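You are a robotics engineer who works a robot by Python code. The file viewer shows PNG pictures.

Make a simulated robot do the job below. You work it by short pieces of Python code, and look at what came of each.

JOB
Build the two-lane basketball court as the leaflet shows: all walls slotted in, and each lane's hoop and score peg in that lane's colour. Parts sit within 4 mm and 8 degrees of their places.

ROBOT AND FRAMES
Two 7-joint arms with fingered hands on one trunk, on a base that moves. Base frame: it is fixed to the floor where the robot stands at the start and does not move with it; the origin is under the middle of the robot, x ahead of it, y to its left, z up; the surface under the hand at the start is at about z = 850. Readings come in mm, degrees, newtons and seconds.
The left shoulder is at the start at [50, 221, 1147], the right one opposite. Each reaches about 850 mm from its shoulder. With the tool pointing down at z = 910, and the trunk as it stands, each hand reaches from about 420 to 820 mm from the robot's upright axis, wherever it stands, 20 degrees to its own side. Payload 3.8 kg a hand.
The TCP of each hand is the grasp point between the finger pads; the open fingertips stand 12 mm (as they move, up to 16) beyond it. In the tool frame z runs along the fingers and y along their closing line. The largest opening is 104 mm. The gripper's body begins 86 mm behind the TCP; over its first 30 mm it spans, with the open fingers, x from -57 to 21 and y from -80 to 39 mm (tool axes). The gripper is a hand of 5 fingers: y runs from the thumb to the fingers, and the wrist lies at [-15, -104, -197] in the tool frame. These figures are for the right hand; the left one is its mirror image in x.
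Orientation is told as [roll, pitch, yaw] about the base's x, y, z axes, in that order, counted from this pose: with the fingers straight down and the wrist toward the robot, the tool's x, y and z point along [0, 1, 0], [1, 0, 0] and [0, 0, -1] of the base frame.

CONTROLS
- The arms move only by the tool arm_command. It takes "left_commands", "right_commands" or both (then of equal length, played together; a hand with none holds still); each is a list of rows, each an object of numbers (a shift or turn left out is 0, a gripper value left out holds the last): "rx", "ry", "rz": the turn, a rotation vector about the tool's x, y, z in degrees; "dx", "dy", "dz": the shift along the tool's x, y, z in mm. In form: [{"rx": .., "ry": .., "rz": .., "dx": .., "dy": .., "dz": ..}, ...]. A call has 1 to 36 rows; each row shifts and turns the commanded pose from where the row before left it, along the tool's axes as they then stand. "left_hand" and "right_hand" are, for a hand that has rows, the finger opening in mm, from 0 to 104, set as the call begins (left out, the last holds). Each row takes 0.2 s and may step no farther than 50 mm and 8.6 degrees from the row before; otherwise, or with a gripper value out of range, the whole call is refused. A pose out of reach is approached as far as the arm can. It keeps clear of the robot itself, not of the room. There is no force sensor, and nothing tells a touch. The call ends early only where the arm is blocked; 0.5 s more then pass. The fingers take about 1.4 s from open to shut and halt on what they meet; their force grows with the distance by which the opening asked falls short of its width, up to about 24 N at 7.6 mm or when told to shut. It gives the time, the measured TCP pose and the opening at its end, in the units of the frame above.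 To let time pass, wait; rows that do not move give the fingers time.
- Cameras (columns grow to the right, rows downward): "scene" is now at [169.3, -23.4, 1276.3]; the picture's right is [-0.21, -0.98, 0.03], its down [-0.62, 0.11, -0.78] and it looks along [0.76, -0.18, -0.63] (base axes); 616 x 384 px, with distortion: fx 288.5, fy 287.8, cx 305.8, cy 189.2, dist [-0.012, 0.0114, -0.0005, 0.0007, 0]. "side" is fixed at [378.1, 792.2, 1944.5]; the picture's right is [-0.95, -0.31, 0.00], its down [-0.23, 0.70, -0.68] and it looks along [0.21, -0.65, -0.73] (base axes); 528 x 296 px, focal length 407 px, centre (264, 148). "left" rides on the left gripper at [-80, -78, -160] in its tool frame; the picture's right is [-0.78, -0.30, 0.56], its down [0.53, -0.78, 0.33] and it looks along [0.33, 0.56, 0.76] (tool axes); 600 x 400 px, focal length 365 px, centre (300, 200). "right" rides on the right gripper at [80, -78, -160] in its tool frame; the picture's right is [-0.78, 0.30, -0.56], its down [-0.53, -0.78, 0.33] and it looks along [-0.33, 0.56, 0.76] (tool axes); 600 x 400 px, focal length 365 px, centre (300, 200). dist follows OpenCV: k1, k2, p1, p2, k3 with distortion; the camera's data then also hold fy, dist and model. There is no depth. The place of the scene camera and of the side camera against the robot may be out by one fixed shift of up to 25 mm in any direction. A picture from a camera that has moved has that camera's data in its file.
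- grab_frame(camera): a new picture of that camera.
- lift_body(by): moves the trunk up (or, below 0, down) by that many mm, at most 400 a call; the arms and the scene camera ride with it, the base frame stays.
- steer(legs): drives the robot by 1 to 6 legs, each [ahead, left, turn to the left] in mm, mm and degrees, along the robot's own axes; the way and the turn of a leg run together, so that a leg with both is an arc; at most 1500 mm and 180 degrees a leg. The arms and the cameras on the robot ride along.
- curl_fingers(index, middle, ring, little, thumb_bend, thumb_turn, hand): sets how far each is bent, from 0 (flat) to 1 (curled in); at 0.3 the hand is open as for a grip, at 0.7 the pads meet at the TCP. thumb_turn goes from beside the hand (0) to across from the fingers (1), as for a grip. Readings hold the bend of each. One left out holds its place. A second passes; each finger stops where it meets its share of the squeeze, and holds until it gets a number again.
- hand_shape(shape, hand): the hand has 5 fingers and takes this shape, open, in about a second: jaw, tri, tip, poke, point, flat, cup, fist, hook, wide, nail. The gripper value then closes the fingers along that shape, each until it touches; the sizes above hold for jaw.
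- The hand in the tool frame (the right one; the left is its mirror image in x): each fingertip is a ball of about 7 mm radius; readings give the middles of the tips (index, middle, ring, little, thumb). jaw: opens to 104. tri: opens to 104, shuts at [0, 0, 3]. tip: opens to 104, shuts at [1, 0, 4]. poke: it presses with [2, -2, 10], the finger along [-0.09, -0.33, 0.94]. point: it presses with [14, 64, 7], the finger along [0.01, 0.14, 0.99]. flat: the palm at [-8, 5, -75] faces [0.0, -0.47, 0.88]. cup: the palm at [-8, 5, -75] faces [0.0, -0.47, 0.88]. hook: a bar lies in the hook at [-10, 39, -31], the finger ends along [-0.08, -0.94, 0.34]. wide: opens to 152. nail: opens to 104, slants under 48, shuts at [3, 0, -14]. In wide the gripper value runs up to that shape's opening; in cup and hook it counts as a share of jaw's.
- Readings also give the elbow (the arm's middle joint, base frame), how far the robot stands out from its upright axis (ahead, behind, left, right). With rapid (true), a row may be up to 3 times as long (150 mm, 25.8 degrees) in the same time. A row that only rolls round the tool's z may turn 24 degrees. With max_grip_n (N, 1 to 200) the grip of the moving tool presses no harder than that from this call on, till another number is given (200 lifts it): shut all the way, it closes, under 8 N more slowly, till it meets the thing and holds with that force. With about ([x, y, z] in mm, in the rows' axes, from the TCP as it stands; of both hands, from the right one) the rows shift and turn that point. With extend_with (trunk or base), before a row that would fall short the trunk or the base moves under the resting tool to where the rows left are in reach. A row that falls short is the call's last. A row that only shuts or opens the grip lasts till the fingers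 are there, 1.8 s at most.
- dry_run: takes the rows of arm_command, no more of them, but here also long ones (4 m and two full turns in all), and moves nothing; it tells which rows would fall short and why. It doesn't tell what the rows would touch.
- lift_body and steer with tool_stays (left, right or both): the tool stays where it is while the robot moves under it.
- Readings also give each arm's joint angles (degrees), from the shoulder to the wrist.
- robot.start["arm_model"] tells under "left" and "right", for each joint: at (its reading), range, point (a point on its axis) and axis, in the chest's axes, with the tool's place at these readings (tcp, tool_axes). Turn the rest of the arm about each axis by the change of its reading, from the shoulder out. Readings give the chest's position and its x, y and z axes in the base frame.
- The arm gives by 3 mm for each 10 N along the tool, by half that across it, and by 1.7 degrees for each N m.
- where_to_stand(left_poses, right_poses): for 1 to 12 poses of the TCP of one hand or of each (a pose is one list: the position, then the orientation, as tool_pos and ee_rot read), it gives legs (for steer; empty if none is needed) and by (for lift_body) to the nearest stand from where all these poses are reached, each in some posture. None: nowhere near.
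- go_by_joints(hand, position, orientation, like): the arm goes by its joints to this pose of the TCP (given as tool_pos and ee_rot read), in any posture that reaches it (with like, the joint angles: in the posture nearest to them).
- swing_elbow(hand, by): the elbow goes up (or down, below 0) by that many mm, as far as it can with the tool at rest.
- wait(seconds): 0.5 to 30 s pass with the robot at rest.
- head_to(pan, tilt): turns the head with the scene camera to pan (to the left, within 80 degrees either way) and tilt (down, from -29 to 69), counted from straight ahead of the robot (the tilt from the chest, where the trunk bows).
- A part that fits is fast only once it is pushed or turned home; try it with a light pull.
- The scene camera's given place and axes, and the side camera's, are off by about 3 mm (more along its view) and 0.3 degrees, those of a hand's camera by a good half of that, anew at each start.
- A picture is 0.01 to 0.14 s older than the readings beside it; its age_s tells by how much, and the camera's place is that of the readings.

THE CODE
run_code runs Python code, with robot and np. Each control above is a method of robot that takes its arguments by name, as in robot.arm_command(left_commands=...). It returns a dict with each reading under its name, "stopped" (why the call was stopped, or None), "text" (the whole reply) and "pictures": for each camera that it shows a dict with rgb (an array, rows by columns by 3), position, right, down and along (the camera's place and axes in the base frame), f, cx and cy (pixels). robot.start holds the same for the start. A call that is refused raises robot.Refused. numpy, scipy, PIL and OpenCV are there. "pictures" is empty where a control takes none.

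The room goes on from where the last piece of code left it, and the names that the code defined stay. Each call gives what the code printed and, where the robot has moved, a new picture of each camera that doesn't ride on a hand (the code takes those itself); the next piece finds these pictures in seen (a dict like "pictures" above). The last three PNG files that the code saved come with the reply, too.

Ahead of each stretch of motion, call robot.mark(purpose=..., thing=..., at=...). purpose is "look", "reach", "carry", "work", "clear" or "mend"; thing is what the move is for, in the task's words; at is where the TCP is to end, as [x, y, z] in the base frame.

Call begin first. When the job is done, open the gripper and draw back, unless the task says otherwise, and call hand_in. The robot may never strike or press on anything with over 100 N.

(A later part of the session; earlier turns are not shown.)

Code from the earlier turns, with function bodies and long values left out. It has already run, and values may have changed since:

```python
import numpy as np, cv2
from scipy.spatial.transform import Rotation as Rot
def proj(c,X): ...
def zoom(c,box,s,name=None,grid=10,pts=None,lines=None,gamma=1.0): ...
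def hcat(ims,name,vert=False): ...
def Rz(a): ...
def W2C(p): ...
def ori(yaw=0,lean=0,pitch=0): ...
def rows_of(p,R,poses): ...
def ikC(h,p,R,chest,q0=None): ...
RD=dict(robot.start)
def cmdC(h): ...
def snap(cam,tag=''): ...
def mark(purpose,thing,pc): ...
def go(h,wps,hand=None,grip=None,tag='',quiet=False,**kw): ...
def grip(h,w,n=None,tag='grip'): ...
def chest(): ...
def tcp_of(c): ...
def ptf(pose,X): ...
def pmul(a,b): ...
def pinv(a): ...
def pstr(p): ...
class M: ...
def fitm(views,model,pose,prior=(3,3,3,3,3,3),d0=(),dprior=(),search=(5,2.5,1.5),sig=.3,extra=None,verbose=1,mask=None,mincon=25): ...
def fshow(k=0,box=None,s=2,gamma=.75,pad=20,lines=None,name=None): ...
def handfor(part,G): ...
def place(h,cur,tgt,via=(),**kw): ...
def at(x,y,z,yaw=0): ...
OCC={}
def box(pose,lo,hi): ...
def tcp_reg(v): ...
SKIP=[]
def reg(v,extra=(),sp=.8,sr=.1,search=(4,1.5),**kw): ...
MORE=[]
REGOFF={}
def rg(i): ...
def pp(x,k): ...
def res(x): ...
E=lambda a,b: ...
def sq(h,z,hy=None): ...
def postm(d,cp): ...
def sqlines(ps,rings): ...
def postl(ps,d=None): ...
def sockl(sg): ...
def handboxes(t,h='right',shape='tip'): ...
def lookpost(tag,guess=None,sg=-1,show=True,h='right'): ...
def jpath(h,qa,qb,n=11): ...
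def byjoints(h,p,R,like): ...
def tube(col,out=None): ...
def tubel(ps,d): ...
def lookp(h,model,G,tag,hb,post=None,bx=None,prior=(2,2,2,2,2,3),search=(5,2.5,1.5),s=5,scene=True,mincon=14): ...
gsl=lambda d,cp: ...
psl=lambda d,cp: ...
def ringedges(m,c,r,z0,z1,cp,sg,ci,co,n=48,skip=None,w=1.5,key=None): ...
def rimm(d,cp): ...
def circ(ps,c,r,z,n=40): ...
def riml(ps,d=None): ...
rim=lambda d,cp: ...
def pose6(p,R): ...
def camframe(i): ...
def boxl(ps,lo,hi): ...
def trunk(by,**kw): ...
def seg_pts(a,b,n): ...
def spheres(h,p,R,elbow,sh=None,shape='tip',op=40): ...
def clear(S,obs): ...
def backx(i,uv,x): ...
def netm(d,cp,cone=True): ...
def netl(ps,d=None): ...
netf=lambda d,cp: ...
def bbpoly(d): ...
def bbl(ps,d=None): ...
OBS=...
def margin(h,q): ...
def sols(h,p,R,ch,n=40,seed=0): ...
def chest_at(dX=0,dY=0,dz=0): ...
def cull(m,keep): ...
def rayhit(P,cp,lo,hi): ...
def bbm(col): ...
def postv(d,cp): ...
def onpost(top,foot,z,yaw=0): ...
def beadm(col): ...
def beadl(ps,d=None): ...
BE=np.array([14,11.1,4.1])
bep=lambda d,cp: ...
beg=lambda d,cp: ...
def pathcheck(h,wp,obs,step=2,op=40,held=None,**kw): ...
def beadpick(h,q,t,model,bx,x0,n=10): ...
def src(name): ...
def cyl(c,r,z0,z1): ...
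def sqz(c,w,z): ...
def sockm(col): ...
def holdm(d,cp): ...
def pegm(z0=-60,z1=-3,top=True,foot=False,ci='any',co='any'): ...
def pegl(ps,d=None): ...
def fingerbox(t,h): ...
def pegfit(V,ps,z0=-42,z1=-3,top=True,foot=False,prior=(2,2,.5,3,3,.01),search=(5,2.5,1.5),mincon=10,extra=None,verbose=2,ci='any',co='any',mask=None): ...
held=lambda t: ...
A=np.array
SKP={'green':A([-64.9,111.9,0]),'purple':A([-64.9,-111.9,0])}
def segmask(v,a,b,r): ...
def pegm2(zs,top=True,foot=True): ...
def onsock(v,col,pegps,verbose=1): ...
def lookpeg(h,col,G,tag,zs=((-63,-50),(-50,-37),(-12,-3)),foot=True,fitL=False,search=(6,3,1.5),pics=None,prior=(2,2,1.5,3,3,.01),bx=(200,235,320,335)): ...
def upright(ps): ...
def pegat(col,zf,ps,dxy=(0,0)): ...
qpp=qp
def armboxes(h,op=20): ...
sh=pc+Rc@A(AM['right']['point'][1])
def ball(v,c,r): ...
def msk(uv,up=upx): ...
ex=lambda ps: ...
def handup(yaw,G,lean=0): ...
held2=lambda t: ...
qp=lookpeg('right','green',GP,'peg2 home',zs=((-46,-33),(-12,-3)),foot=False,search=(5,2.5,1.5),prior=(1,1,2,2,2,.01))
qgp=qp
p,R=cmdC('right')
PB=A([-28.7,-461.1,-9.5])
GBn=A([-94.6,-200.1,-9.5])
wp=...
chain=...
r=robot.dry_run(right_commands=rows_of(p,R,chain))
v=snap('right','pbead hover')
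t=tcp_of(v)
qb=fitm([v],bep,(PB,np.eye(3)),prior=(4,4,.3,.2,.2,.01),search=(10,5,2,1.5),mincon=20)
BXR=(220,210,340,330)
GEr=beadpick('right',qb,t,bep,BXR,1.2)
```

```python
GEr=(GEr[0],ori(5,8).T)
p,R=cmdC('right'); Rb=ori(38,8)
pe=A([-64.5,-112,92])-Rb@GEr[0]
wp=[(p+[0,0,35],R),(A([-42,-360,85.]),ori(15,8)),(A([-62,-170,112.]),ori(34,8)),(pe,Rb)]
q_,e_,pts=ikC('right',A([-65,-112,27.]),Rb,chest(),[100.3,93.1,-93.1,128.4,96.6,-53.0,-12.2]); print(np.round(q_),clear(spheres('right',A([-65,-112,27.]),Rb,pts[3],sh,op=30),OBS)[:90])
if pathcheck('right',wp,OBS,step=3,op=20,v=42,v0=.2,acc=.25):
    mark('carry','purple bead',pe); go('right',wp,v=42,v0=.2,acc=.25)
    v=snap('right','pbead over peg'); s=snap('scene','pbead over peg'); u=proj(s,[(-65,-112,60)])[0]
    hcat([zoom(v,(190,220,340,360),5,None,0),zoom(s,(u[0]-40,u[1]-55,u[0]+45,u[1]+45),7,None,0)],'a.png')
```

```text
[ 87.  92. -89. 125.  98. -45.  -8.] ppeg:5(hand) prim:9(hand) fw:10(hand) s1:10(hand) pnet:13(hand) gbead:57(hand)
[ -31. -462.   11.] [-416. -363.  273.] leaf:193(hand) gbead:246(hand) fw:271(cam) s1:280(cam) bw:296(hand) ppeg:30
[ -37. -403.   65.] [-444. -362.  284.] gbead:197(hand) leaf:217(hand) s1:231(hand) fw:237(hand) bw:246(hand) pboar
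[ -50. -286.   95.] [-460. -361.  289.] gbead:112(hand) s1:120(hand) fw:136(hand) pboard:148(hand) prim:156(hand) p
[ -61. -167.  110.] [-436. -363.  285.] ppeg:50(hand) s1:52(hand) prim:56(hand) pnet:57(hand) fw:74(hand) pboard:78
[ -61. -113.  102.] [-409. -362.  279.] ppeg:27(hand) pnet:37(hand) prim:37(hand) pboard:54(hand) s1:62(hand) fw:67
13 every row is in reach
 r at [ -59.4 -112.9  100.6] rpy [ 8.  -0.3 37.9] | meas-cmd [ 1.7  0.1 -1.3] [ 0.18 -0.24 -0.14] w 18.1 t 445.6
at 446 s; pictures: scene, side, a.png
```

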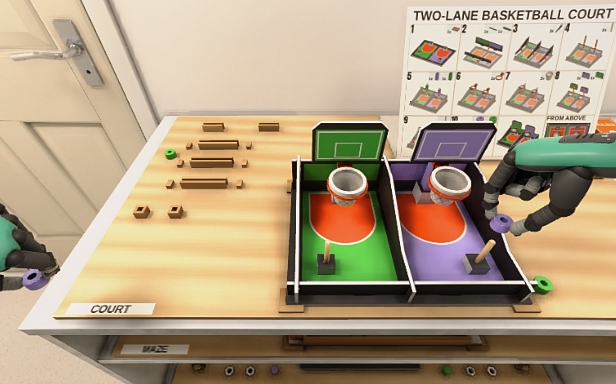

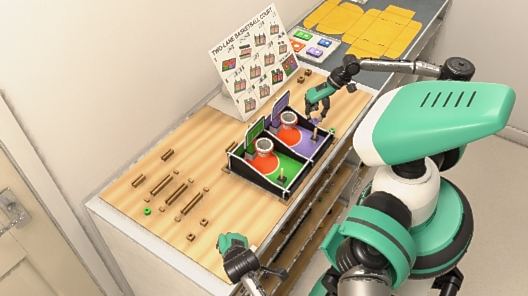

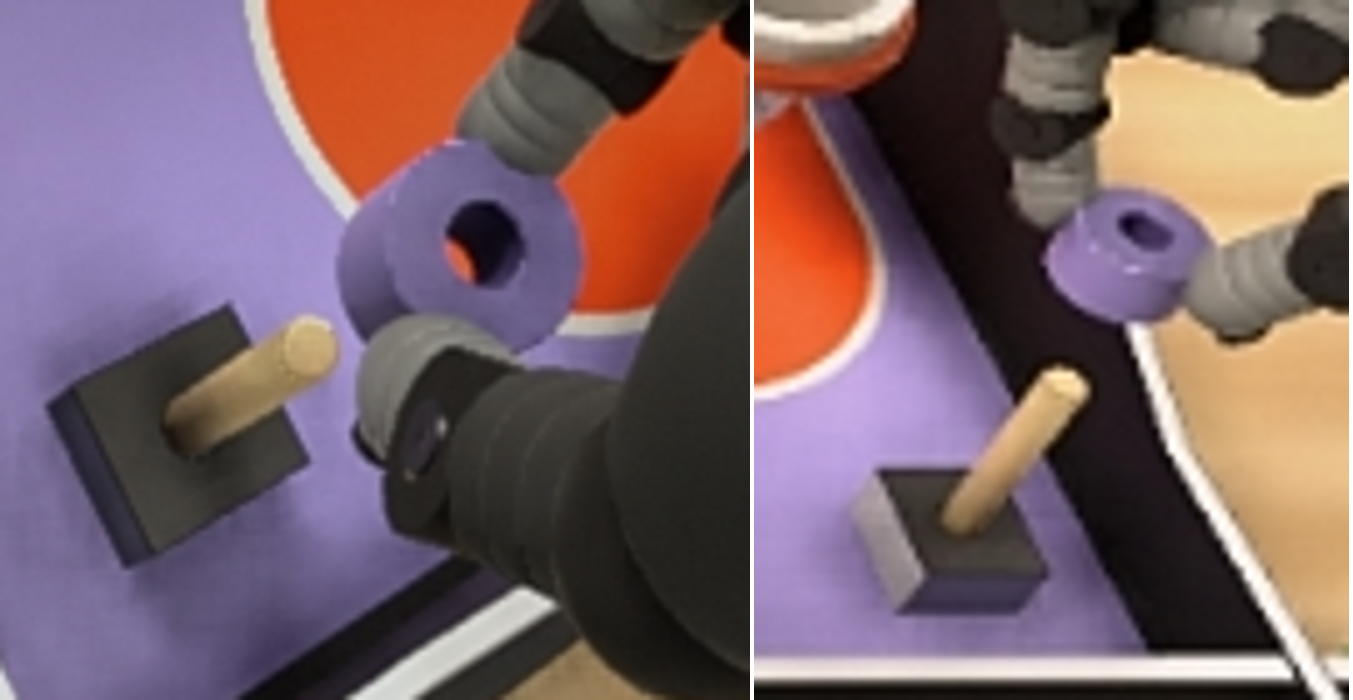

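```python
def beadm2(col,lowhole=True):
    def f(d,cp):
        H,Ro,Ri=d[:3] if len(d) else BE; m=M(); ringedges(m,(0,0),Ro,0,H,cp,1,col,'any',40,key='bo2',w=1.25)
        az=np.arctan2(cp[1],cp[0]); b=np.arccos(min(.99,Ro/np.hypot(cp[0],cp[1])))
        for sg in(1,-1):
            u=np.array([np.cos(az+sg*b),np.sin(az+sg*b),0]); m.seg(u*Ro+[0,0,1],u*Ro+[0,0,H-1],5,-u,col,'any',1.25)
        m.arc((0,0,H),Ri,0,360,16,-1,col,'any',1.25)
        return m.done()
    return f
def allmask(*ms): return lambda uv:np.all([m(uv) for m in ms],0)
def fingermask(w,t,h):
    tp=A(RD[h+'_fingertips']); o=A([1 if h=='right' else -1,.6,0])*.8
    return allmask(segmask(w,ptf(t,tp[4]+o),ptf(t,tp[4]+[0,-16,-20]),8.8),segmask(w,ptf(t,tp[0]+o),ptf(t,tp[0]+[0,14,-20]),7.5))
def lookbead(h,lane,col,G,tag,peg=None,pics=None,scene=True,prior=(2,2,1,3,3,.01),search=(6,3,1.5),bx=None,fitd=False,zs=((-44,-24),(-24,-3)),sock=True,s=5):
    v,s_=pics or (snap(h,tag),snap('scene',tag)); t=tcp_of(v); t=(t[0]+REGOFF[h][:3],t[1]); g=pmul(t,G); lookbead.pics=(v,s_)
    MORE[:]=[box(g,(-10,-10,0),(10,10,14))]+handboxes(t,h)
    w=reg(v,sp=1.3,sr=.12,search=(6,3,1.5)); ws=reg(s_,sp=1.0,sr=.15,search=(6,3,1.5),verbose=False)
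    t=tcp_reg(w); g=pmul(t,G); tp=A(RD[h+'_fingertips'])
    MORE[:]=[box(g,(-10,-10,0),(10,10,14)),box(t,tp[4]-[6,20,25],tp[4]+6)]
    if sock: w=onsock(w,lane,None); ws=onsock(ws,lane,None) if scene else ws
    V=[w,ws] if scene else [w]
    t=tcp_reg(w); g=pmul(t,G); mk=fingermask(w,t,h); lines=[]
    if peg is not None:
        SKIP[:]=['sock','ppeg','gpeg']
        def pm(d,cp):
            m=pegm2(zs,False,False)((),cp)
            m2=M(); m2.add(m.p,m.t,m.i,'peg','any',1.25); m2.arc((0,0,0),3.3,0,360,14,1,'peg','any',1.1); m2.done(); m2.fixed=True; return m2
        ex=lambda ps:(ptf(ps,(0,0,-57))-SKP[lane])[:2]/.2
        lookbead.peg=fitm(V,pm,peg,prior=(2,2,.1,2,2,.01),search=(4,2,1.3),mincon=12,extra=ex,verbose=1); SKIP[:]=[]
        lines=pegl(lookbead.peg)[:2]
    MORE[:]=[]; SKIP[:]=['sock','ppeg','gpeg']
    r=fitm(V,beadm2(col),g,prior=prior,search=search,mincon=12,mask=mk,verbose=1,**(dict(d0=BE,dprior=(1,.4,.4)) if fitd else {})); SKIP[:]=[]
    q_=r[0] if fitd else r
    lookbead.G=pmul(pinv(t),q_); lookbead.v=(w,ws); lookbead.t=t
    print('in hand centre',ptf(lookbead.G,(0,0,8.6)).round(2),'axis',lookbead.G[1][:,2].round(3))
    bx=bx or ((205,225,335,345) if h=='right' else (265,225,395,345))
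    hcat([fshow(0,box=bx,s=s,lines=lines)]+([fshow(1,s=8,pad=20,lines=lines)] if scene else []),'a.png'); return q_
qb=lookbead('right','purple','purple',GEr,'',peg=qpp,pics=(v,s),fitd=True)
```

```text
reg #324 right [ 0.95  0.44  0.06 -0.03  0.06 -0.04] sd [0.43 0.39 0.37 0.07 0.08 0.04] n [120] rms 0.08
  socket off right [ 0.29  0.03 -0.  ] n 87
  socket off scene [-0.35  0.21 -0.  ] n 77
fit [ -65.39 -111.33   65.08] [-0.35 -0.48  0.01]  sd [0.15 0.11 0.17 0.26 0.26 0.01] n [50, 51]
fit [ -59.53 -111.38   90.62] [ 0.15 -1.44 32.81] d [13.19 11.43  4.42] sd [0.13 0.11 0.19 0.63 0.84 0.01 0.25 0.06 0.08] n [43, 61]
in hand centre [ 2.   -0.83  3.77] axis [ 0.14 -0.02 -0.99]
at 446 s; pictures: a.png
```

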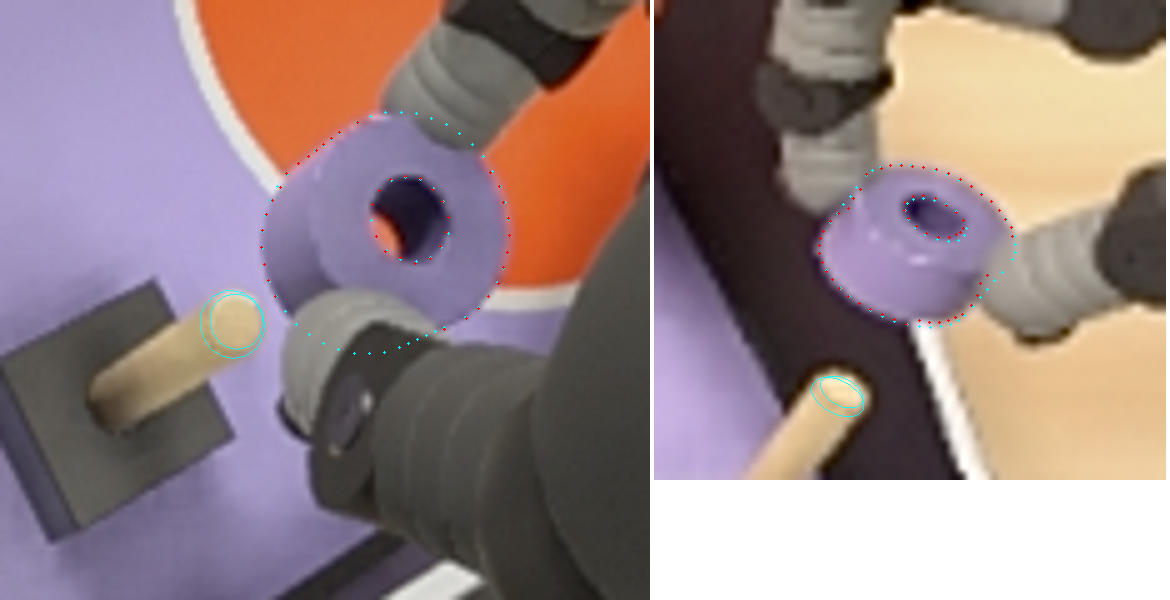

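```python
BE=A([13.3,11.4,4.42]); GEr=lookbead.G; qpp=lookbead.peg
def beadat(peg,z,b):
    """bead on the peg's axis, its underside at this height"""
    u=peg[1][:,2]; c=peg[0]+u*(z-peg[0][2])/u[2]; ub=b[1][:,2]; ax=np.cross(ub,u)
    return (c,Rot.from_rotvec(ax).as_matrix()@b[1])
qb2=(qb[0],Rot.from_rotvec(.5*np.cross(qb[1][:,2],[0,0,1])).as_matrix()@qb[1])
place('right',qb2,beadat(qpp,68.5,qb2),v=11,via=[beadat(qpp,78,qb2)],blend=6)
qb=lookbead('right','purple','purple',GEr,'pbead at peg',peg=qpp,zs=((-44,-32),(-32,-20)),prior=(1.5,1.5,.6,1,1,.01),search=(4,2,1.3))
```

```text
r at [ -66.6 -113.2   79.1] rpy [ 7.4  0.5 37.9] | meas-cmd [ 0.4 -0.4 -0.7] [ 0.03 -0.06 -0.13] w 18.1 t 446.9 
reg #326 right [ 1.34  0.96  0.1   0.06  0.04 -0.05] sd [0.41 0.38 0.55 0.08 0.07 0.05] n [114] rms 0.07
  socket off right [ 0.25 -0.03 -0.  ] n 74
  socket off scene [-0.41  0.23 -0.  ] n 78
fit [ -65.47 -111.1    65.08] [-0.64 -0.57  0.01]  sd [0.58 0.74 0.1  1.03 0.66 0.01] n [8, 22]
fit [ -66.92 -111.85   68.29] [-0.07  1.59 32.79]  sd [0.17 0.17 0.18 0.89 1.02 0.01] n [44, 60]
in hand centre [ 2.05 -0.65  4.11] axis [ 0.13  0.02 -0.99]
at 447 s; pictures: scene, side, a.png
```

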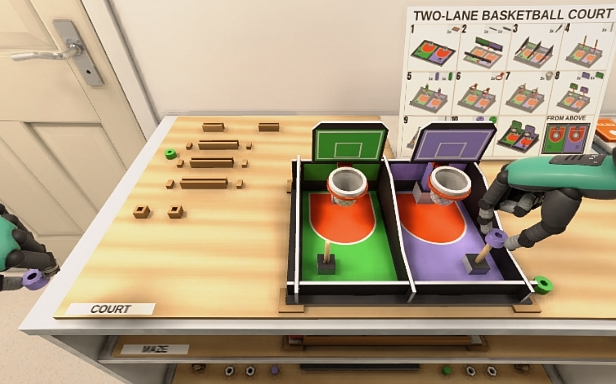

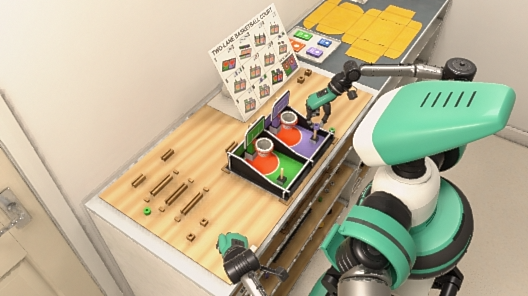

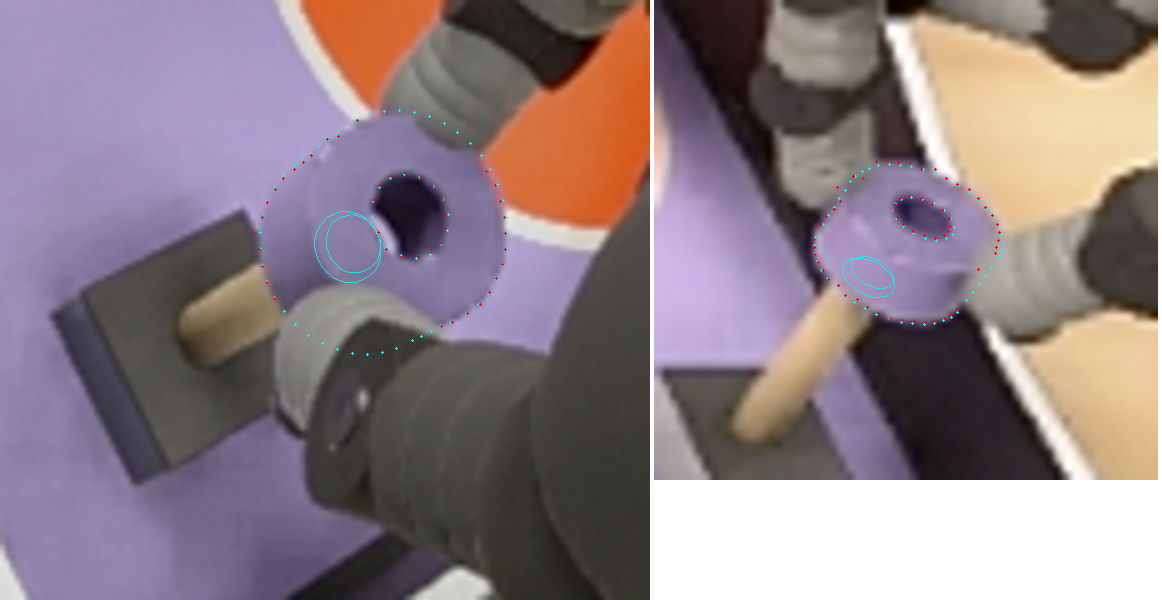

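```python
GEr=lookbead.G
def flat(b,k=1.):
    c=ptf(b,(0,0,6.6)); R_=Rot.from_rotvec(k*np.cross(b[1][:,2],[0,0,1])).as_matrix()@b[1]; return (c-R_@[0,0,6.6],R_)
qb2=flat(qb)
G_=pmul(pinv(cmdC('right')),qb2); mark('work','purple bead',handfor(beadat(qpp,16,qb2),G_)[0])
place('right',qb2,beadat(qpp,60,qb2),via=[beadat(qpp,66.8,qb2)],v=3,blend=.6,v0=.45,v1=.6)
qb=lookbead('right','purple','purple',GEr,'pbead on peg',peg=qpp,zs=((-44,-32),(-32,-20)),prior=(1.5,1.5,1.5,3,3,.01),search=(5,2.5,1.3))
```

```text
r at [ -64.4 -112.4   71.6] rpy [ 6.6  0.4 37.8] | meas-cmd [ 1.2 -0.1  0. ] [-0.19 -0.15 -0.23] w 17.1 t 448.2 
reg #328 right [ 0.38  0.15 -0.08 -0.06  0.04  0.05] sd [0.4  0.49 0.57 0.1  0.08 0.05] n [88] rms 0.06
  socket off right [ 0.32  0.08 -0.  ] n 76
  socket off scene [-0.44  0.19 -0.  ] n 79
fit [ -64.87 -110.97   65.08] [-0.81 -0.01  0.01]  sd [0.51 0.51 0.1  0.73 0.61 0.01] n [8, 23]
fit [ -64.65 -111.2    59.81] [-1.2   0.13 32.78]  sd [0.15 0.11 0.21 0.59 0.82 0.01] n [44, 59]
in hand centre [ 1.5  -0.86  4.26] axis [ 0.14 -0.   -0.99]
at 448 s; pictures: scene, side, a.png
```

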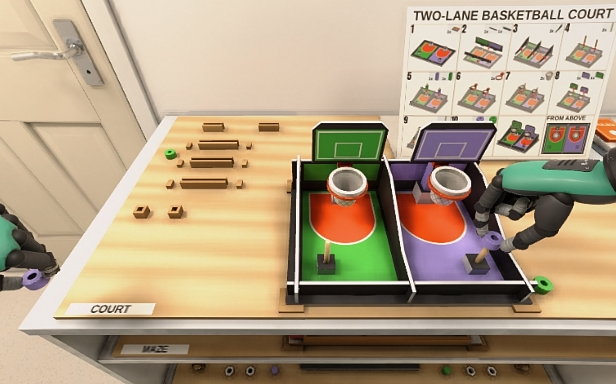

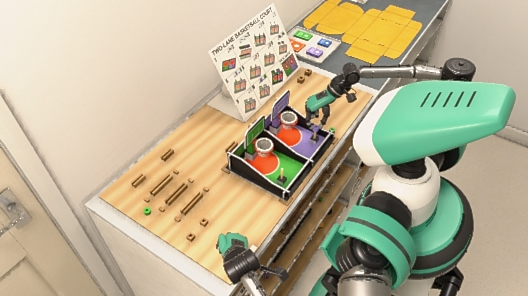

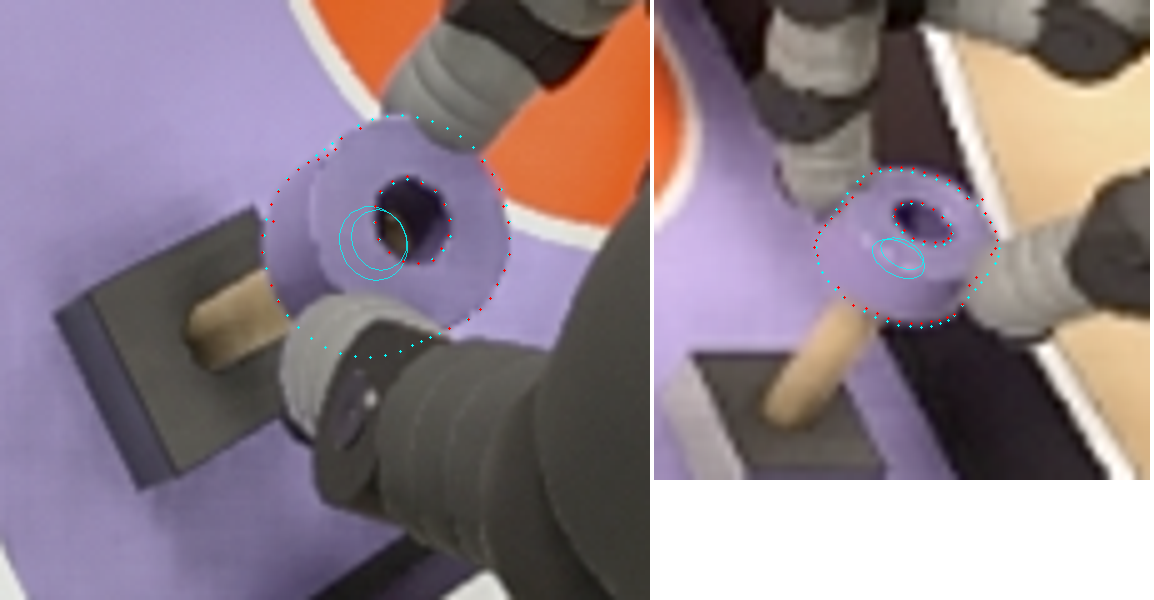

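```python
GEr=lookbead.G
p,R=cmdC('right'); d=A([-64.9,-111.75,16.2])-qb[0]; print(d)
go('right',[(p+d,R)],v=11,v0=.5,v1=.25)
qb=lookbead('right','purple','purple',GEr,'pbead down',prior=(1.5,1.5,1.5,3,3,.01),search=(5,2.5,1.3),sock=False)
```

```text
[ -0.25  -0.55 -43.61]
 r at [ -64.2 -113.4   27.9] rpy [ 6.6  0.4 37.9] | meas-cmd [ 1.6 -0.5 -0.1] [-0.19 -0.15 -0.13] w 17.1 t 449.9 
reg #330 right [ 1.22  0.22  1.81 -0.08  0.03  0.03] sd [0.66 0.55 0.65 0.11 0.11 0.07] n [75] rms 0.08
fit [ -64.59 -111.72   16.87] [-0.18 -1.32 32.78]  sd [0.16 0.09 0.23 0.6  0.68 0.01] n [28, 42]
in hand centre [ 1.79 -0.97  3.94] axis [ 0.12 -0.03 -0.99]
at 450 s; pictures: scene, side, a.png
```

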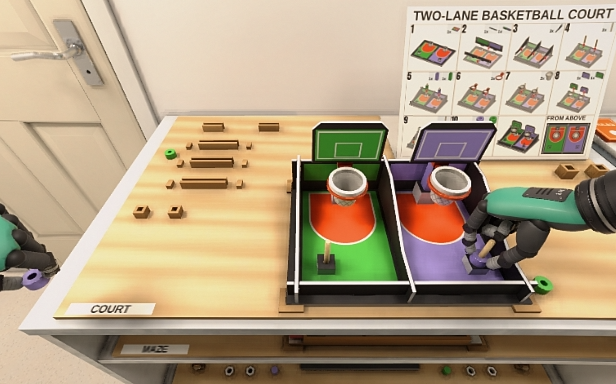

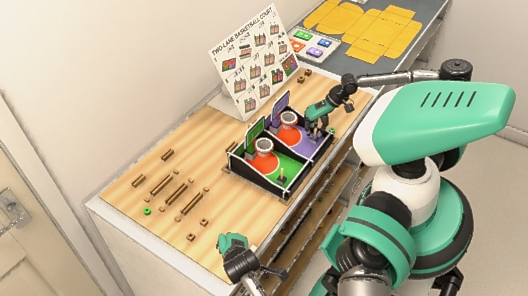

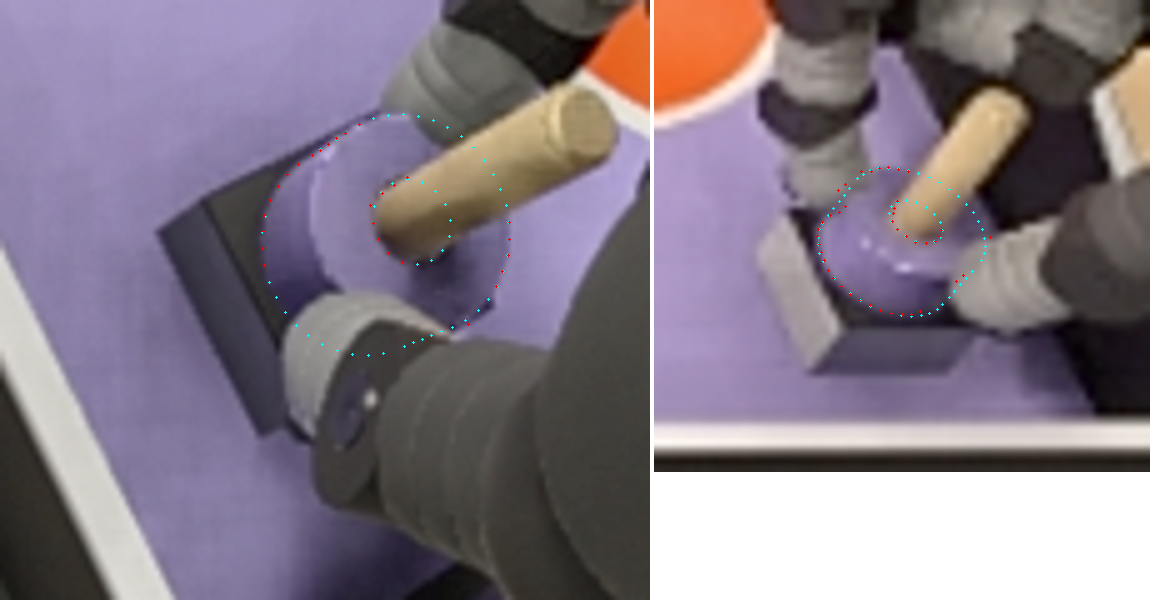

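```python
p,R=cmdC('right'); OBS.pop('gbead',None)
OBS['ppeg']=[box(qpp,(-4,-4,-50),(4,4,0)),box(at(-64.9,-111.9,16),(-9,-9,0),(9,9,14))]; OCC['pbead1']=(330,[box(at(-64.9,-111.9,16),(-11,-11,0),(11,11,14))])
Rg=ori(15,8); hv=GBn+[0,0,42]-Rg@[1.2,0,0]
wp=[(p+[0,0,62],R),(A([-84,-180,88.]),ori(22,8)),(hv+[0,0,22],Rg),(hv,Rg)]
kw=dict(v=28,v0=.25,acc=.25,blend=22)
ok=pathcheck('right',wp,OBS,step=1,op=31,**kw)
chain=wp+[(GBn+[0,0,12],Rg),(GBn+[0,0,70],Rg),(A([-88,-150,112.]),ori(28,8)),(A([-70,0,114.]),ori(60,8)),(A([-65,112,102.]),ori(88,8)),(A([-65,112,28.]),ori(88,8))]
tx=robot.dry_run(right_commands=rows_of(p,R,chain))['text']; print(tx[:200])
if ok and tx.startswith('every'):
    mark('clear','purple bead',p+[0,0,62]); grip('right',31)
    mark('reach','green bead',hv); go('right',wp,**kw); print(RD['right_joint angles'])
    v=snap('right','gbead hover'); t=tcp_of(v); MORE[:]=[]
    qb=fitm([v],beg,(GBn,np.eye(3)),prior=(4,4,.05,.1,.1,.01),search=(10,5,2,1.5),mincon=20,mask=fingermask(v,t,'right'))
    fshow(0,box=(200,220,330,340),s=5,lines=beadl(qb),name='a.png')
```

```text
[ -66. -113.   35.] [-410. -362.  275.] ppeg:0(hand) fw:11(hand) prim:13(hand) pnet:15(hand) s1:16(hand) pboard:62(
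[ -66. -113.   48.] [-412. -362.  276.] ppeg:7(hand) fw:17(hand) pnet:21(hand) s1:22(hand) prim:22(hand) pboard:62(
[ -66. -113.   69.] [-413. -362.  278.] ppeg:7(hand) prim:25(hand) pnet:28(hand) fw:33(hand) s1:36(hand) pboard:61(
[ -69. -125.   88.] [-426. -363.  283.] ppeg:13(hand) pnet:33(hand) prim:33(hand) s1:49(hand) fw:49(hand) pboard:67
[ -76. -151.   89.] [-453. -361.  290.] ppeg:23(hand) s1:40(hand) prim:43(hand) pnet:44(hand) fw:48(hand) pboard:88
[ -83. -176.   85.] [-476. -358.  296.] s1:36(hand) ppeg:44(hand) fw:46(hand) prim:61(hand) pnet:65(hand) pboard:10
[ -90. -193.   67.] [-491. -355.  301.] s1:32(hand) fw:38(hand) ppeg:60(hand) prim:78(hand) pnet:83(hand) pboard:11
[ -93. -199.   50.] [-495. -353.  304.] s1:30(hand) fw:32(hand) ppeg:64(hand) prim:85(hand) pnet:90(hand) pboard:12
[ -94. -201.   38.] [-494. -354.  304.] s1:28(hand) fw:31(hand) ppeg:65(hand) prim:87(hand) pnet:92(hand) pboard:12
[ -94. -201.   32.] [-493. -354.  304.] s1:28(hand) fw:31(hand) ppeg:64(hand) prim:86(hand) pnet:92(hand) pboard:12
10 every row is in reach
every row is in reach
right fingertips at the last pose, as now bent (base frame): [[593.0, -20.0, 896.0], [605.0, -41.0, 957.0], [621.0, -49.0, 961.0], [633.0, -53.0, 965.0], [585.0, -50.0, 897.0]]
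grip r at [ -64.4 -113.3   28.1] rpy [ 6.6  0.4 37.8] | meas-cmd [ 1.5 -0.5  0.1] [-0.19 -0.15 -0.23] w 30.9 t 451.4 
   tips [[0.0, 23.0, 3.8], [-8.8, -3.4, -47.9], [-25.5, -6.1, -56.9], [-36.8, -6.7, -63.0], [0.6, -23.7, 2.3]] [0.57, 0.94, 0.96, 0.97, 0.58, 1.0]
 r at [ -93. -203.   32.] rpy [ 8.1  0.  15.1] | meas-cmd [ 1.3 -1.7 -0.3] [0.1  0.03 0.06] w 30.9 t 453.8 
[79.3, 110.2, -83.3, 129.8, 93.0, -39.8, 4.9]
fit [ -95.09 -199.86   -9.5 ] [0.   0.01 0.  ]  sd [0.08 0.07 0.05 0.1  0.1  0.01] n [41]
at 454 s; pictures: scene, side, a.png
```

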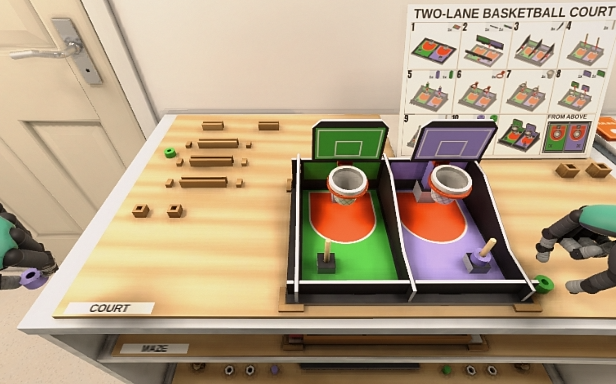

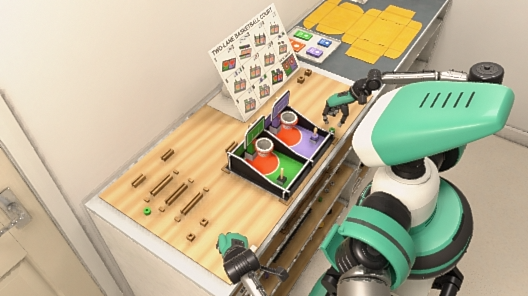

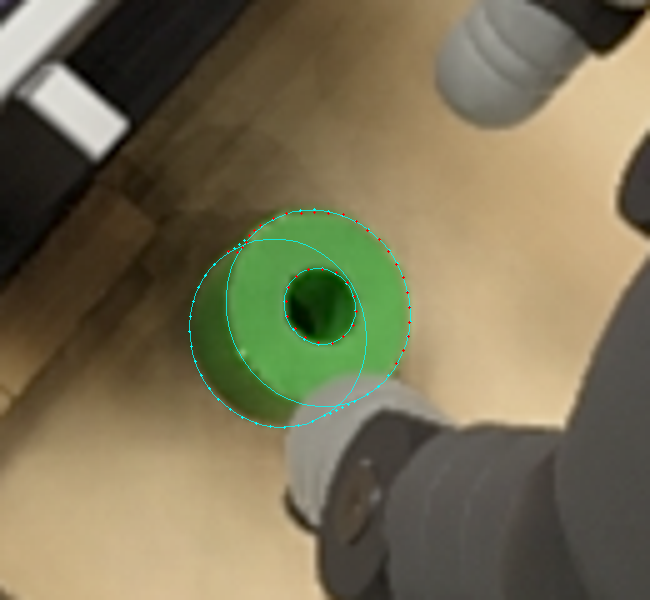

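```python
mark('reach','green bead',qb[0]+[0,0,12])
GEr=beadpick('right',qb,t,beg,BXR,1.2); print(GEr and pstr(GEr))
```

```text
r at [ -94.9 -201.5    1.8] rpy [ 8.1  0.  15.2] | meas-cmd [ 1.3 -2.1 -0.9] [0.1  0.03 0.16] w 34.6 t 455.1 
fit [ -95.71 -199.61  -10.79] [ 0.    0.02 -0.  ]  sd [0.4  0.12 0.69 0.19 0.2  0.01] n [54]
centre in hand [0.8  0.29 4.55] [[-0.2, 25.1, 3.7], [-9.4, -4.1, -47.5], [-24.4, -6.8, -56.0], [-35.9, -7.7, -62.2], [-0.6, -25.9, 2.9]]
grip r at [ -94.8 -201.6    2.1] rpy [ 8.1  0.  15.2] | meas-cmd [ 1.3 -2.2 -0.6] [0.1  0.03 0.16] w 16.8 t 456.6 
   tips [[1.8, 12.9, 3.9], [-9.1, -4.9, -51.7], [-26.1, -6.9, -59.9], [-36.4, -8.1, -66.4], [0.7, -18.0, 3.3]] [0.65, 0.96, 0.98, 0.99, 0.61, 1.0]
fit [ -97.6  -199.52  -10.55] [ 1.27 -0.84 -0.01]  sd [0.41 0.15 0.59 0.82 1.04 0.01] n [44]
centre in hand [ 1.39 -1.65  4.69]
[ 0.32 -1.47 13.22] [173.41   2.99 104.87]
at 457 s; pictures: scene, side, a.png
```

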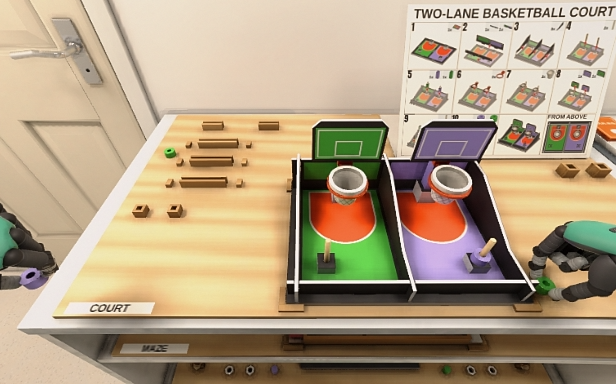

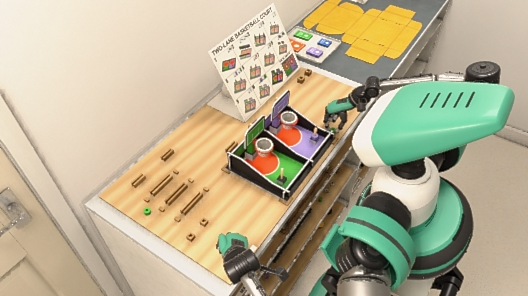

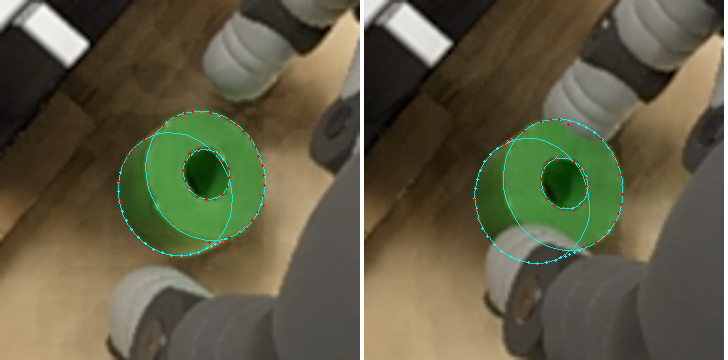

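```python
GEr=(GEr[0],ori(15,8).T)
p,R=cmdC('right')
OBS['gpeg']=[box(qgp,(-4,-4,-50),(4,4,0))]
for yw in(75,85,95):
    Rb=ori(yw,8); P=A([-64.9,111.9,16])-Rb@GEr[0]; q_,e_,pts=ikC('right',P,Rb,chest(),[91,50,-88,115,103,-56,-31]); print(yw,np.round(q_),clear(spheres('right',P,Rb,pts[3],sh,op=30),OBS)[:90])
Rb=ori(88,8); pe=A([-65.8,112.3,92])-Rb@GEr[0]
wp=[(p+[0,0,62],R),(A([-90,-165,112.]),ori(24,8)),(A([-72,0,116.]),ori(60,8)),(pe+[0,-25,8],ori(84,8)),(pe,Rb)]
heldb=lambda t:[('bead',ptf(pmul(t,GEr),(0,0,7)),13)]
if pathcheck('right',wp,OBS,step=2,op=20,held=heldb,v=42,v0=.2,acc=.25):
    mark('carry','green bead',pe); go('right',wp,v=42,v0=.2,acc=.25)
    qb=lookbead('right','green','green',GEr,'gbead over peg',peg=qgp)
```

```text
75 [ 84.  51. -83. 115.  97. -56. -14.] grim:0(hand) gnet:1(hand) s3:3(hand) gpeg:7(hand) fw:27(hand) gboard:51(hand)
85 [ 83.  48. -81. 110. 103. -61. -27.] s3:4(hand) gpeg:7(hand) grim:8(hand) gnet:12(hand) fw:31(hand) gboard:54(hand)
95 [ 83.  45. -80. 105. 108. -67. -38.] s3:5(hand) gpeg:6(hand) gnet:13(hand) grim:18(hand) fw:29(hand) gboard:39(wrist)
[ -96. -199.   11.] [-489. -354.  301.] fw:17(bead) s1:23(hand) ppeg:60(hand) prim:87(hand) pnet:91(hand) pboard:13
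[ -96. -197.   55.] [-499. -351.  303.] fw:21(bead) s1:29(bead) ppeg:64(hand) prim:87(hand) pnet:91(hand) pboard:12
[ -89. -153.  110.] [-471. -358.  294.] ppeg:42(hand) s1:60(bead) fw:61(bead) prim:68(hand) pnet:69(hand) pboard:10
[-82. -96. 114.] [-419. -362.  280.] ppeg:33(bead) pnet:56(hand) prim:60(hand) fw:66(bead) pboard:74(hand) s1:81
[-75. -32. 115.] [-352. -353.  263.] pnet:50(hand) prim:57(hand) pboard:63(hand) s2:66(hand) fw:70(bead) ppeg:71
[-70.  26. 115.] [-288. -328.  248.] gnet:53(hand) grim:55(hand) gboard:58(hand) s2:63(bead) gpeg:71(hand) pboar
[-65.  73. 113.] [-237. -292.  238.] gpeg:39(hand) gnet:44(hand) grim:51(hand) gboard:54(hand) gpost:69(hand) fw
[-64. 106. 107.] [-210. -265.  232.] gpeg:22(bead) gnet:41(hand) grim:46(hand) gboard:53(hand) s3:63(hand) fw:67
[-64. 114. 105.] [-205. -259.  230.] gpeg:20(bead) gnet:42(hand) grim:46(hand) gboard:53(hand) s3:59(hand) fw:65
16 every row is in reach
 r at [-61.6 112.7 103.7] rpy [ 8.  -0.2 87.9] | meas-cmd [ 2.  -1.  -1.4] [ 0.2  -0.01 -0.14] w 16.0 t 460.2 
reg #335 right [ 2.1   0.65  0.26  0.02 -0.02  0.06] sd [0.63 0.82 1.33 0.12 0.13 0.11] n [42] rms 0.19
  socket off right [-0.15 -0.25 -0.  ] n 68
  socket off scene [ 0.49 -0.43 -0.  ] n 61
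fit [-64.87 111.86  65.39] [-0.16 -0.39 24.94]  sd [0.12 0.11 0.15 0.22 0.31 0.01] n [47, 52]
fit [-61.51 112.77  91.71] [ 1.57 -1.02 72.97]  sd [0.1  0.15 0.26 0.78 0.66 0.01] n [44, 40]
in hand centre [ 0.7  -1.32  5.41] axis [ 0.12 -0.02 -0.99]
at 460 s; pictures: scene, side, a.png
```

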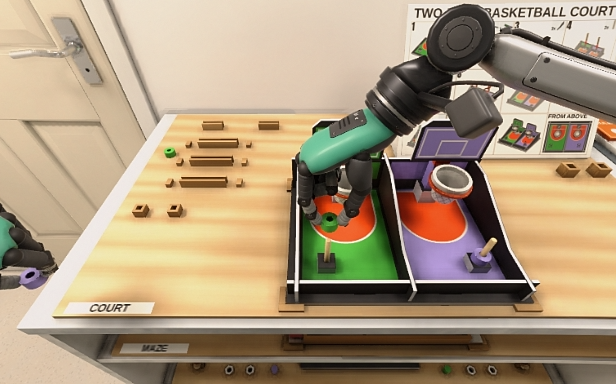

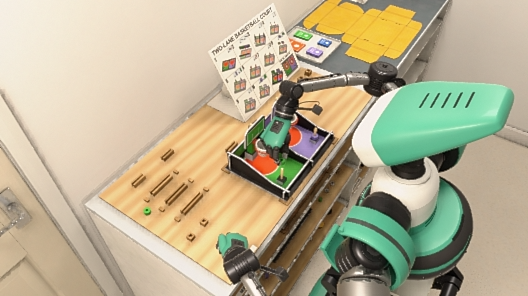

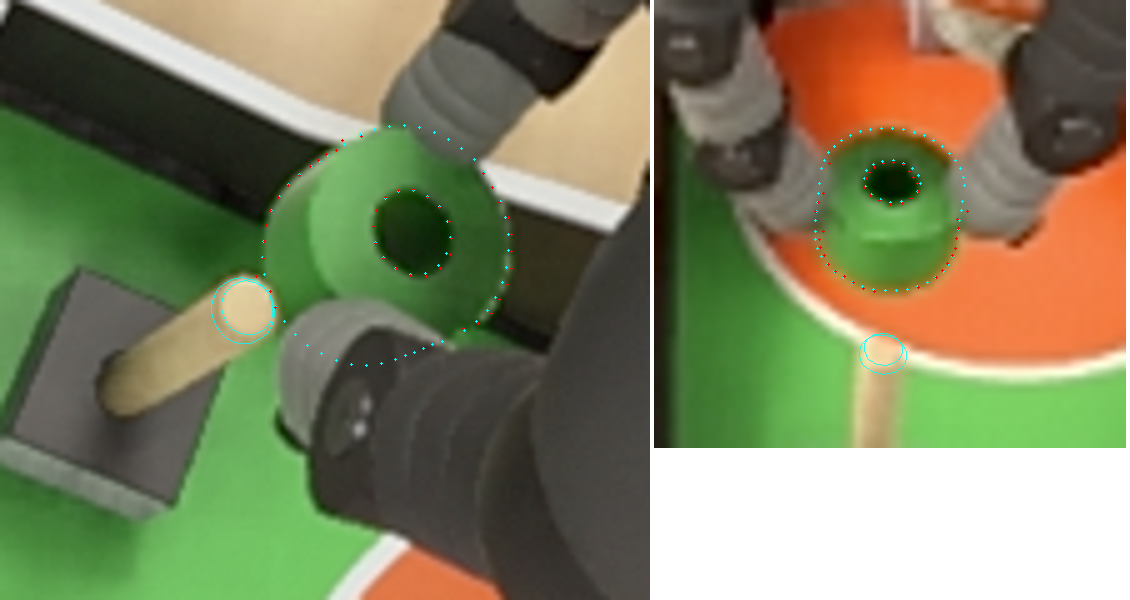

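```python
GEr=lookbead.G; qgp=lookbead.peg
qb2=flat(qb,.7)
tg=beadat(qgp,68.5,qb2); tg=(tg[0]+[.5,0,0],Rz(3)@tg[1]); vi=beadat(qgp,78,qb2)
place('right',qb2,tg,v=11,via=[(vi[0],Rz(2)@vi[1])],blend=6)
qb=lookbead('right','green','green',GEr,'gbead at peg',peg=qgp,zs=((-44,-32),(-32,-20)),prior=(1.5,1.5,.6,1,1,.01),search=(4,2,1.3))
```

```text
r at [-65.5 111.6  81.3] rpy [ 7.4  0.2 91.1] | meas-cmd [ 1.4 -1.2 -0.5] [0.18 0.2  0.06] w 16.0 t 461.7 
reg #337 right [ 0.   -0.12 -0.05 -0.01  0.   -0.  ] sd [1.3  0.73 1.21 0.11 0.12 0.12] n [8] rms 0.05
  socket off right [-3.58 -0.12 -0.  ] n 67
  socket off scene [-0.07 -0.24 -0.  ] n 62
fit [-64.8  112.06  65.39] [-0.18  0.14 24.94]  sd [0.55 0.43 0.1  0.58 0.69 0.01] n [5, 23]
fit [-65.31 111.25  69.17] [-0.2  -1.2  75.98]  sd [0.1  0.14 0.22 0.65 0.55 0.01] n [44, 43]
in hand centre [ 1.06 -1.62  4.68] axis [ 0.14 -0.02 -0.99]
at 462 s; pictures: scene, side, a.png
```

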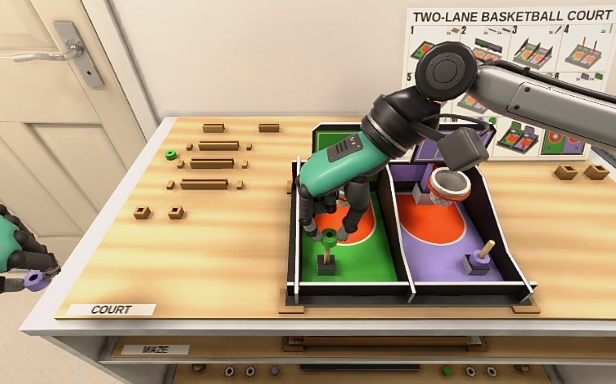

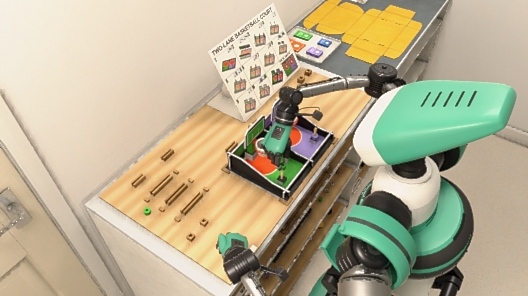

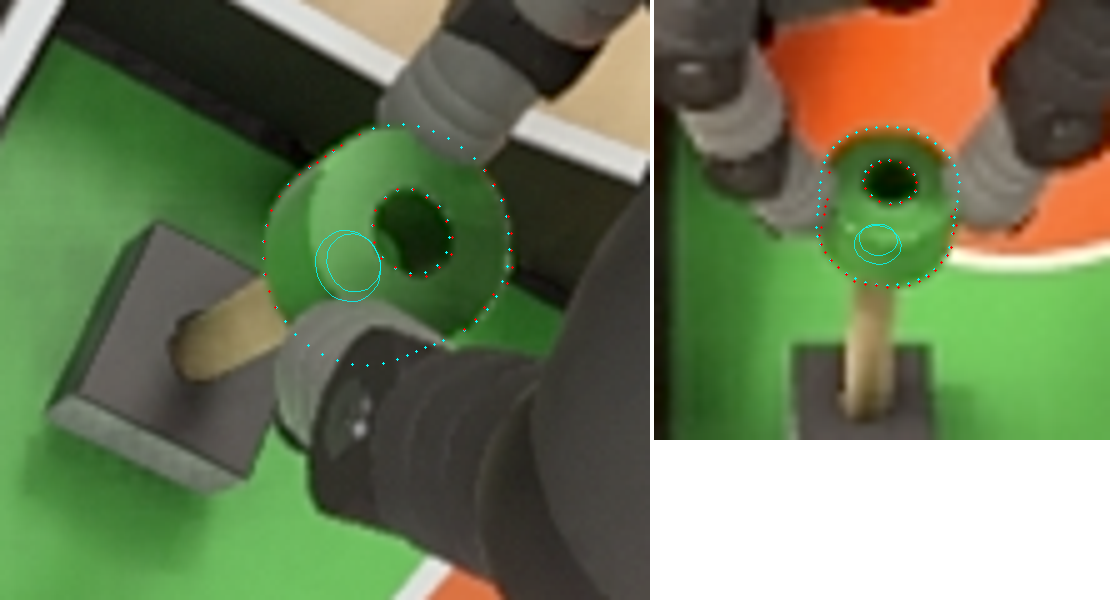

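```python
GEr=lookbead.G
qb2=flat(qb,.7); qg2=(A([-64.85,111.95,65.3]),np.eye(3))
G_=pmul(pinv(cmdC('right')),qb2); mark('work','green bead',handfor(beadat(qg2,16,qb2),G_)[0])
place('right',qb2,beadat(qg2,60,qb2),via=[beadat(qg2,67,qb2)],v=3,blend=.6,v0=.5,v1=.6)
qb=lookbead('right','green','green',GEr,'gbead on peg',peg=qgp,zs=((-44,-32),(-32,-20)),prior=(1.5,1.5,1.5,3,3,.01),search=(5,2.5,1.3))
```

```text
r at [-64.5 111.7  71.9] rpy [ 7.3  0.6 90.8] | meas-cmd [ 1.7 -2.1 -0.7] [ 0.12 -0.05 -0.24] w 16.0 t 463.0 
reg #339 right [ 0.    0.45  0.19  0.02  0.   -0.  ] sd [1.3  0.77 1.26 0.12 0.12 0.12] n [8] rms 0.08
  socket off right [ 0.15  0.01 -0.  ] n 52
  socket off scene [ 0.84 -0.29 -0.  ] n 70
fit [-68.53 111.72  65.39] [-1.35 -3.32 24.98]  sd [0.77 0.56 0.1  0.67 0.97 0.01] n [4, 21]
fit [-65.75 111.4   60.18] [-0.5  -0.97 75.91]  sd [0.09 0.13 0.21 0.68 0.52 0.01] n [45, 40]
in hand centre [ 1.49 -2.06  3.51] axis [ 0.14 -0.03 -0.99]
at 463 s; pictures: scene, side, a.png
```

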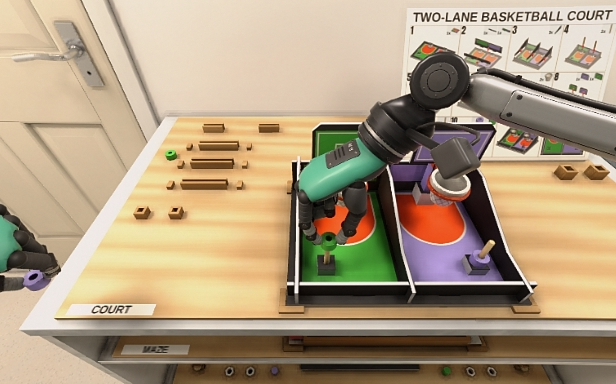

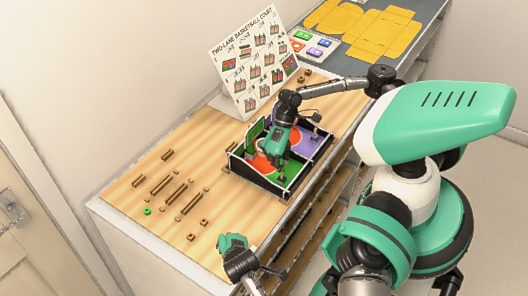

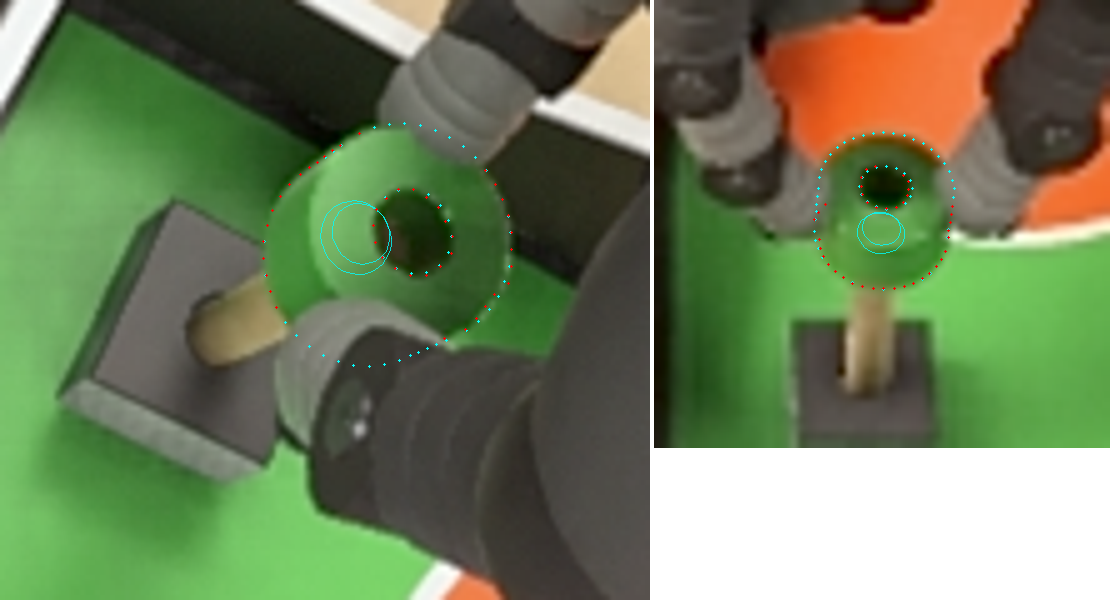

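```python
p,R=cmdC('right'); print(p.round(1),RD['right_gripper_width'])
d=A([.4,.3,16.4-qb[0][2]]); print(d)
print(clear(spheres('right',p+d,R,W2C(A(RD['right_elbow'])),sh,op=30),OBS)[:100])
go('right',[(p+d,R)],v=11,v0=.5,v1=.25)
qb=lookbead('right','green','green',GEr,'gbead down',prior=(1.5,1.5,1.5,3,3,.01),search=(6,3,1.3),sock=False)
```

```text
[-66.3 113.7  72.6] 16.0
[  0.4    0.3  -43.78]
s3:4(hand) gpeg:5(hand) grim:16(hand) gnet:17(hand) fw:28(hand) gboard:50(wrist)
 r at [-64.7 112.9  29.1] rpy [ 7.3  0.7 90.9] | meas-cmd [ 1.2 -1.2  0.3] [ 0.02 -0.05 -0.14] w 14.2 t 464.7 
reg #341 right [-0.    0.03  0.02  0.   -0.    0.  ] sd [1.3  0.75 1.16 0.11 0.12 0.12] n [6] rms 0.06
fit [-65.56 111.6   18.01] [-0.88  1.28 75.87]  sd [0.13 0.2  0.37 1.23 0.63 0.01] n [26, 43]
in hand centre [ 1.22 -1.26  3.75] axis [ 0.14  0.01 -0.99]
at 465 s; pictures: scene, side, a.png
```

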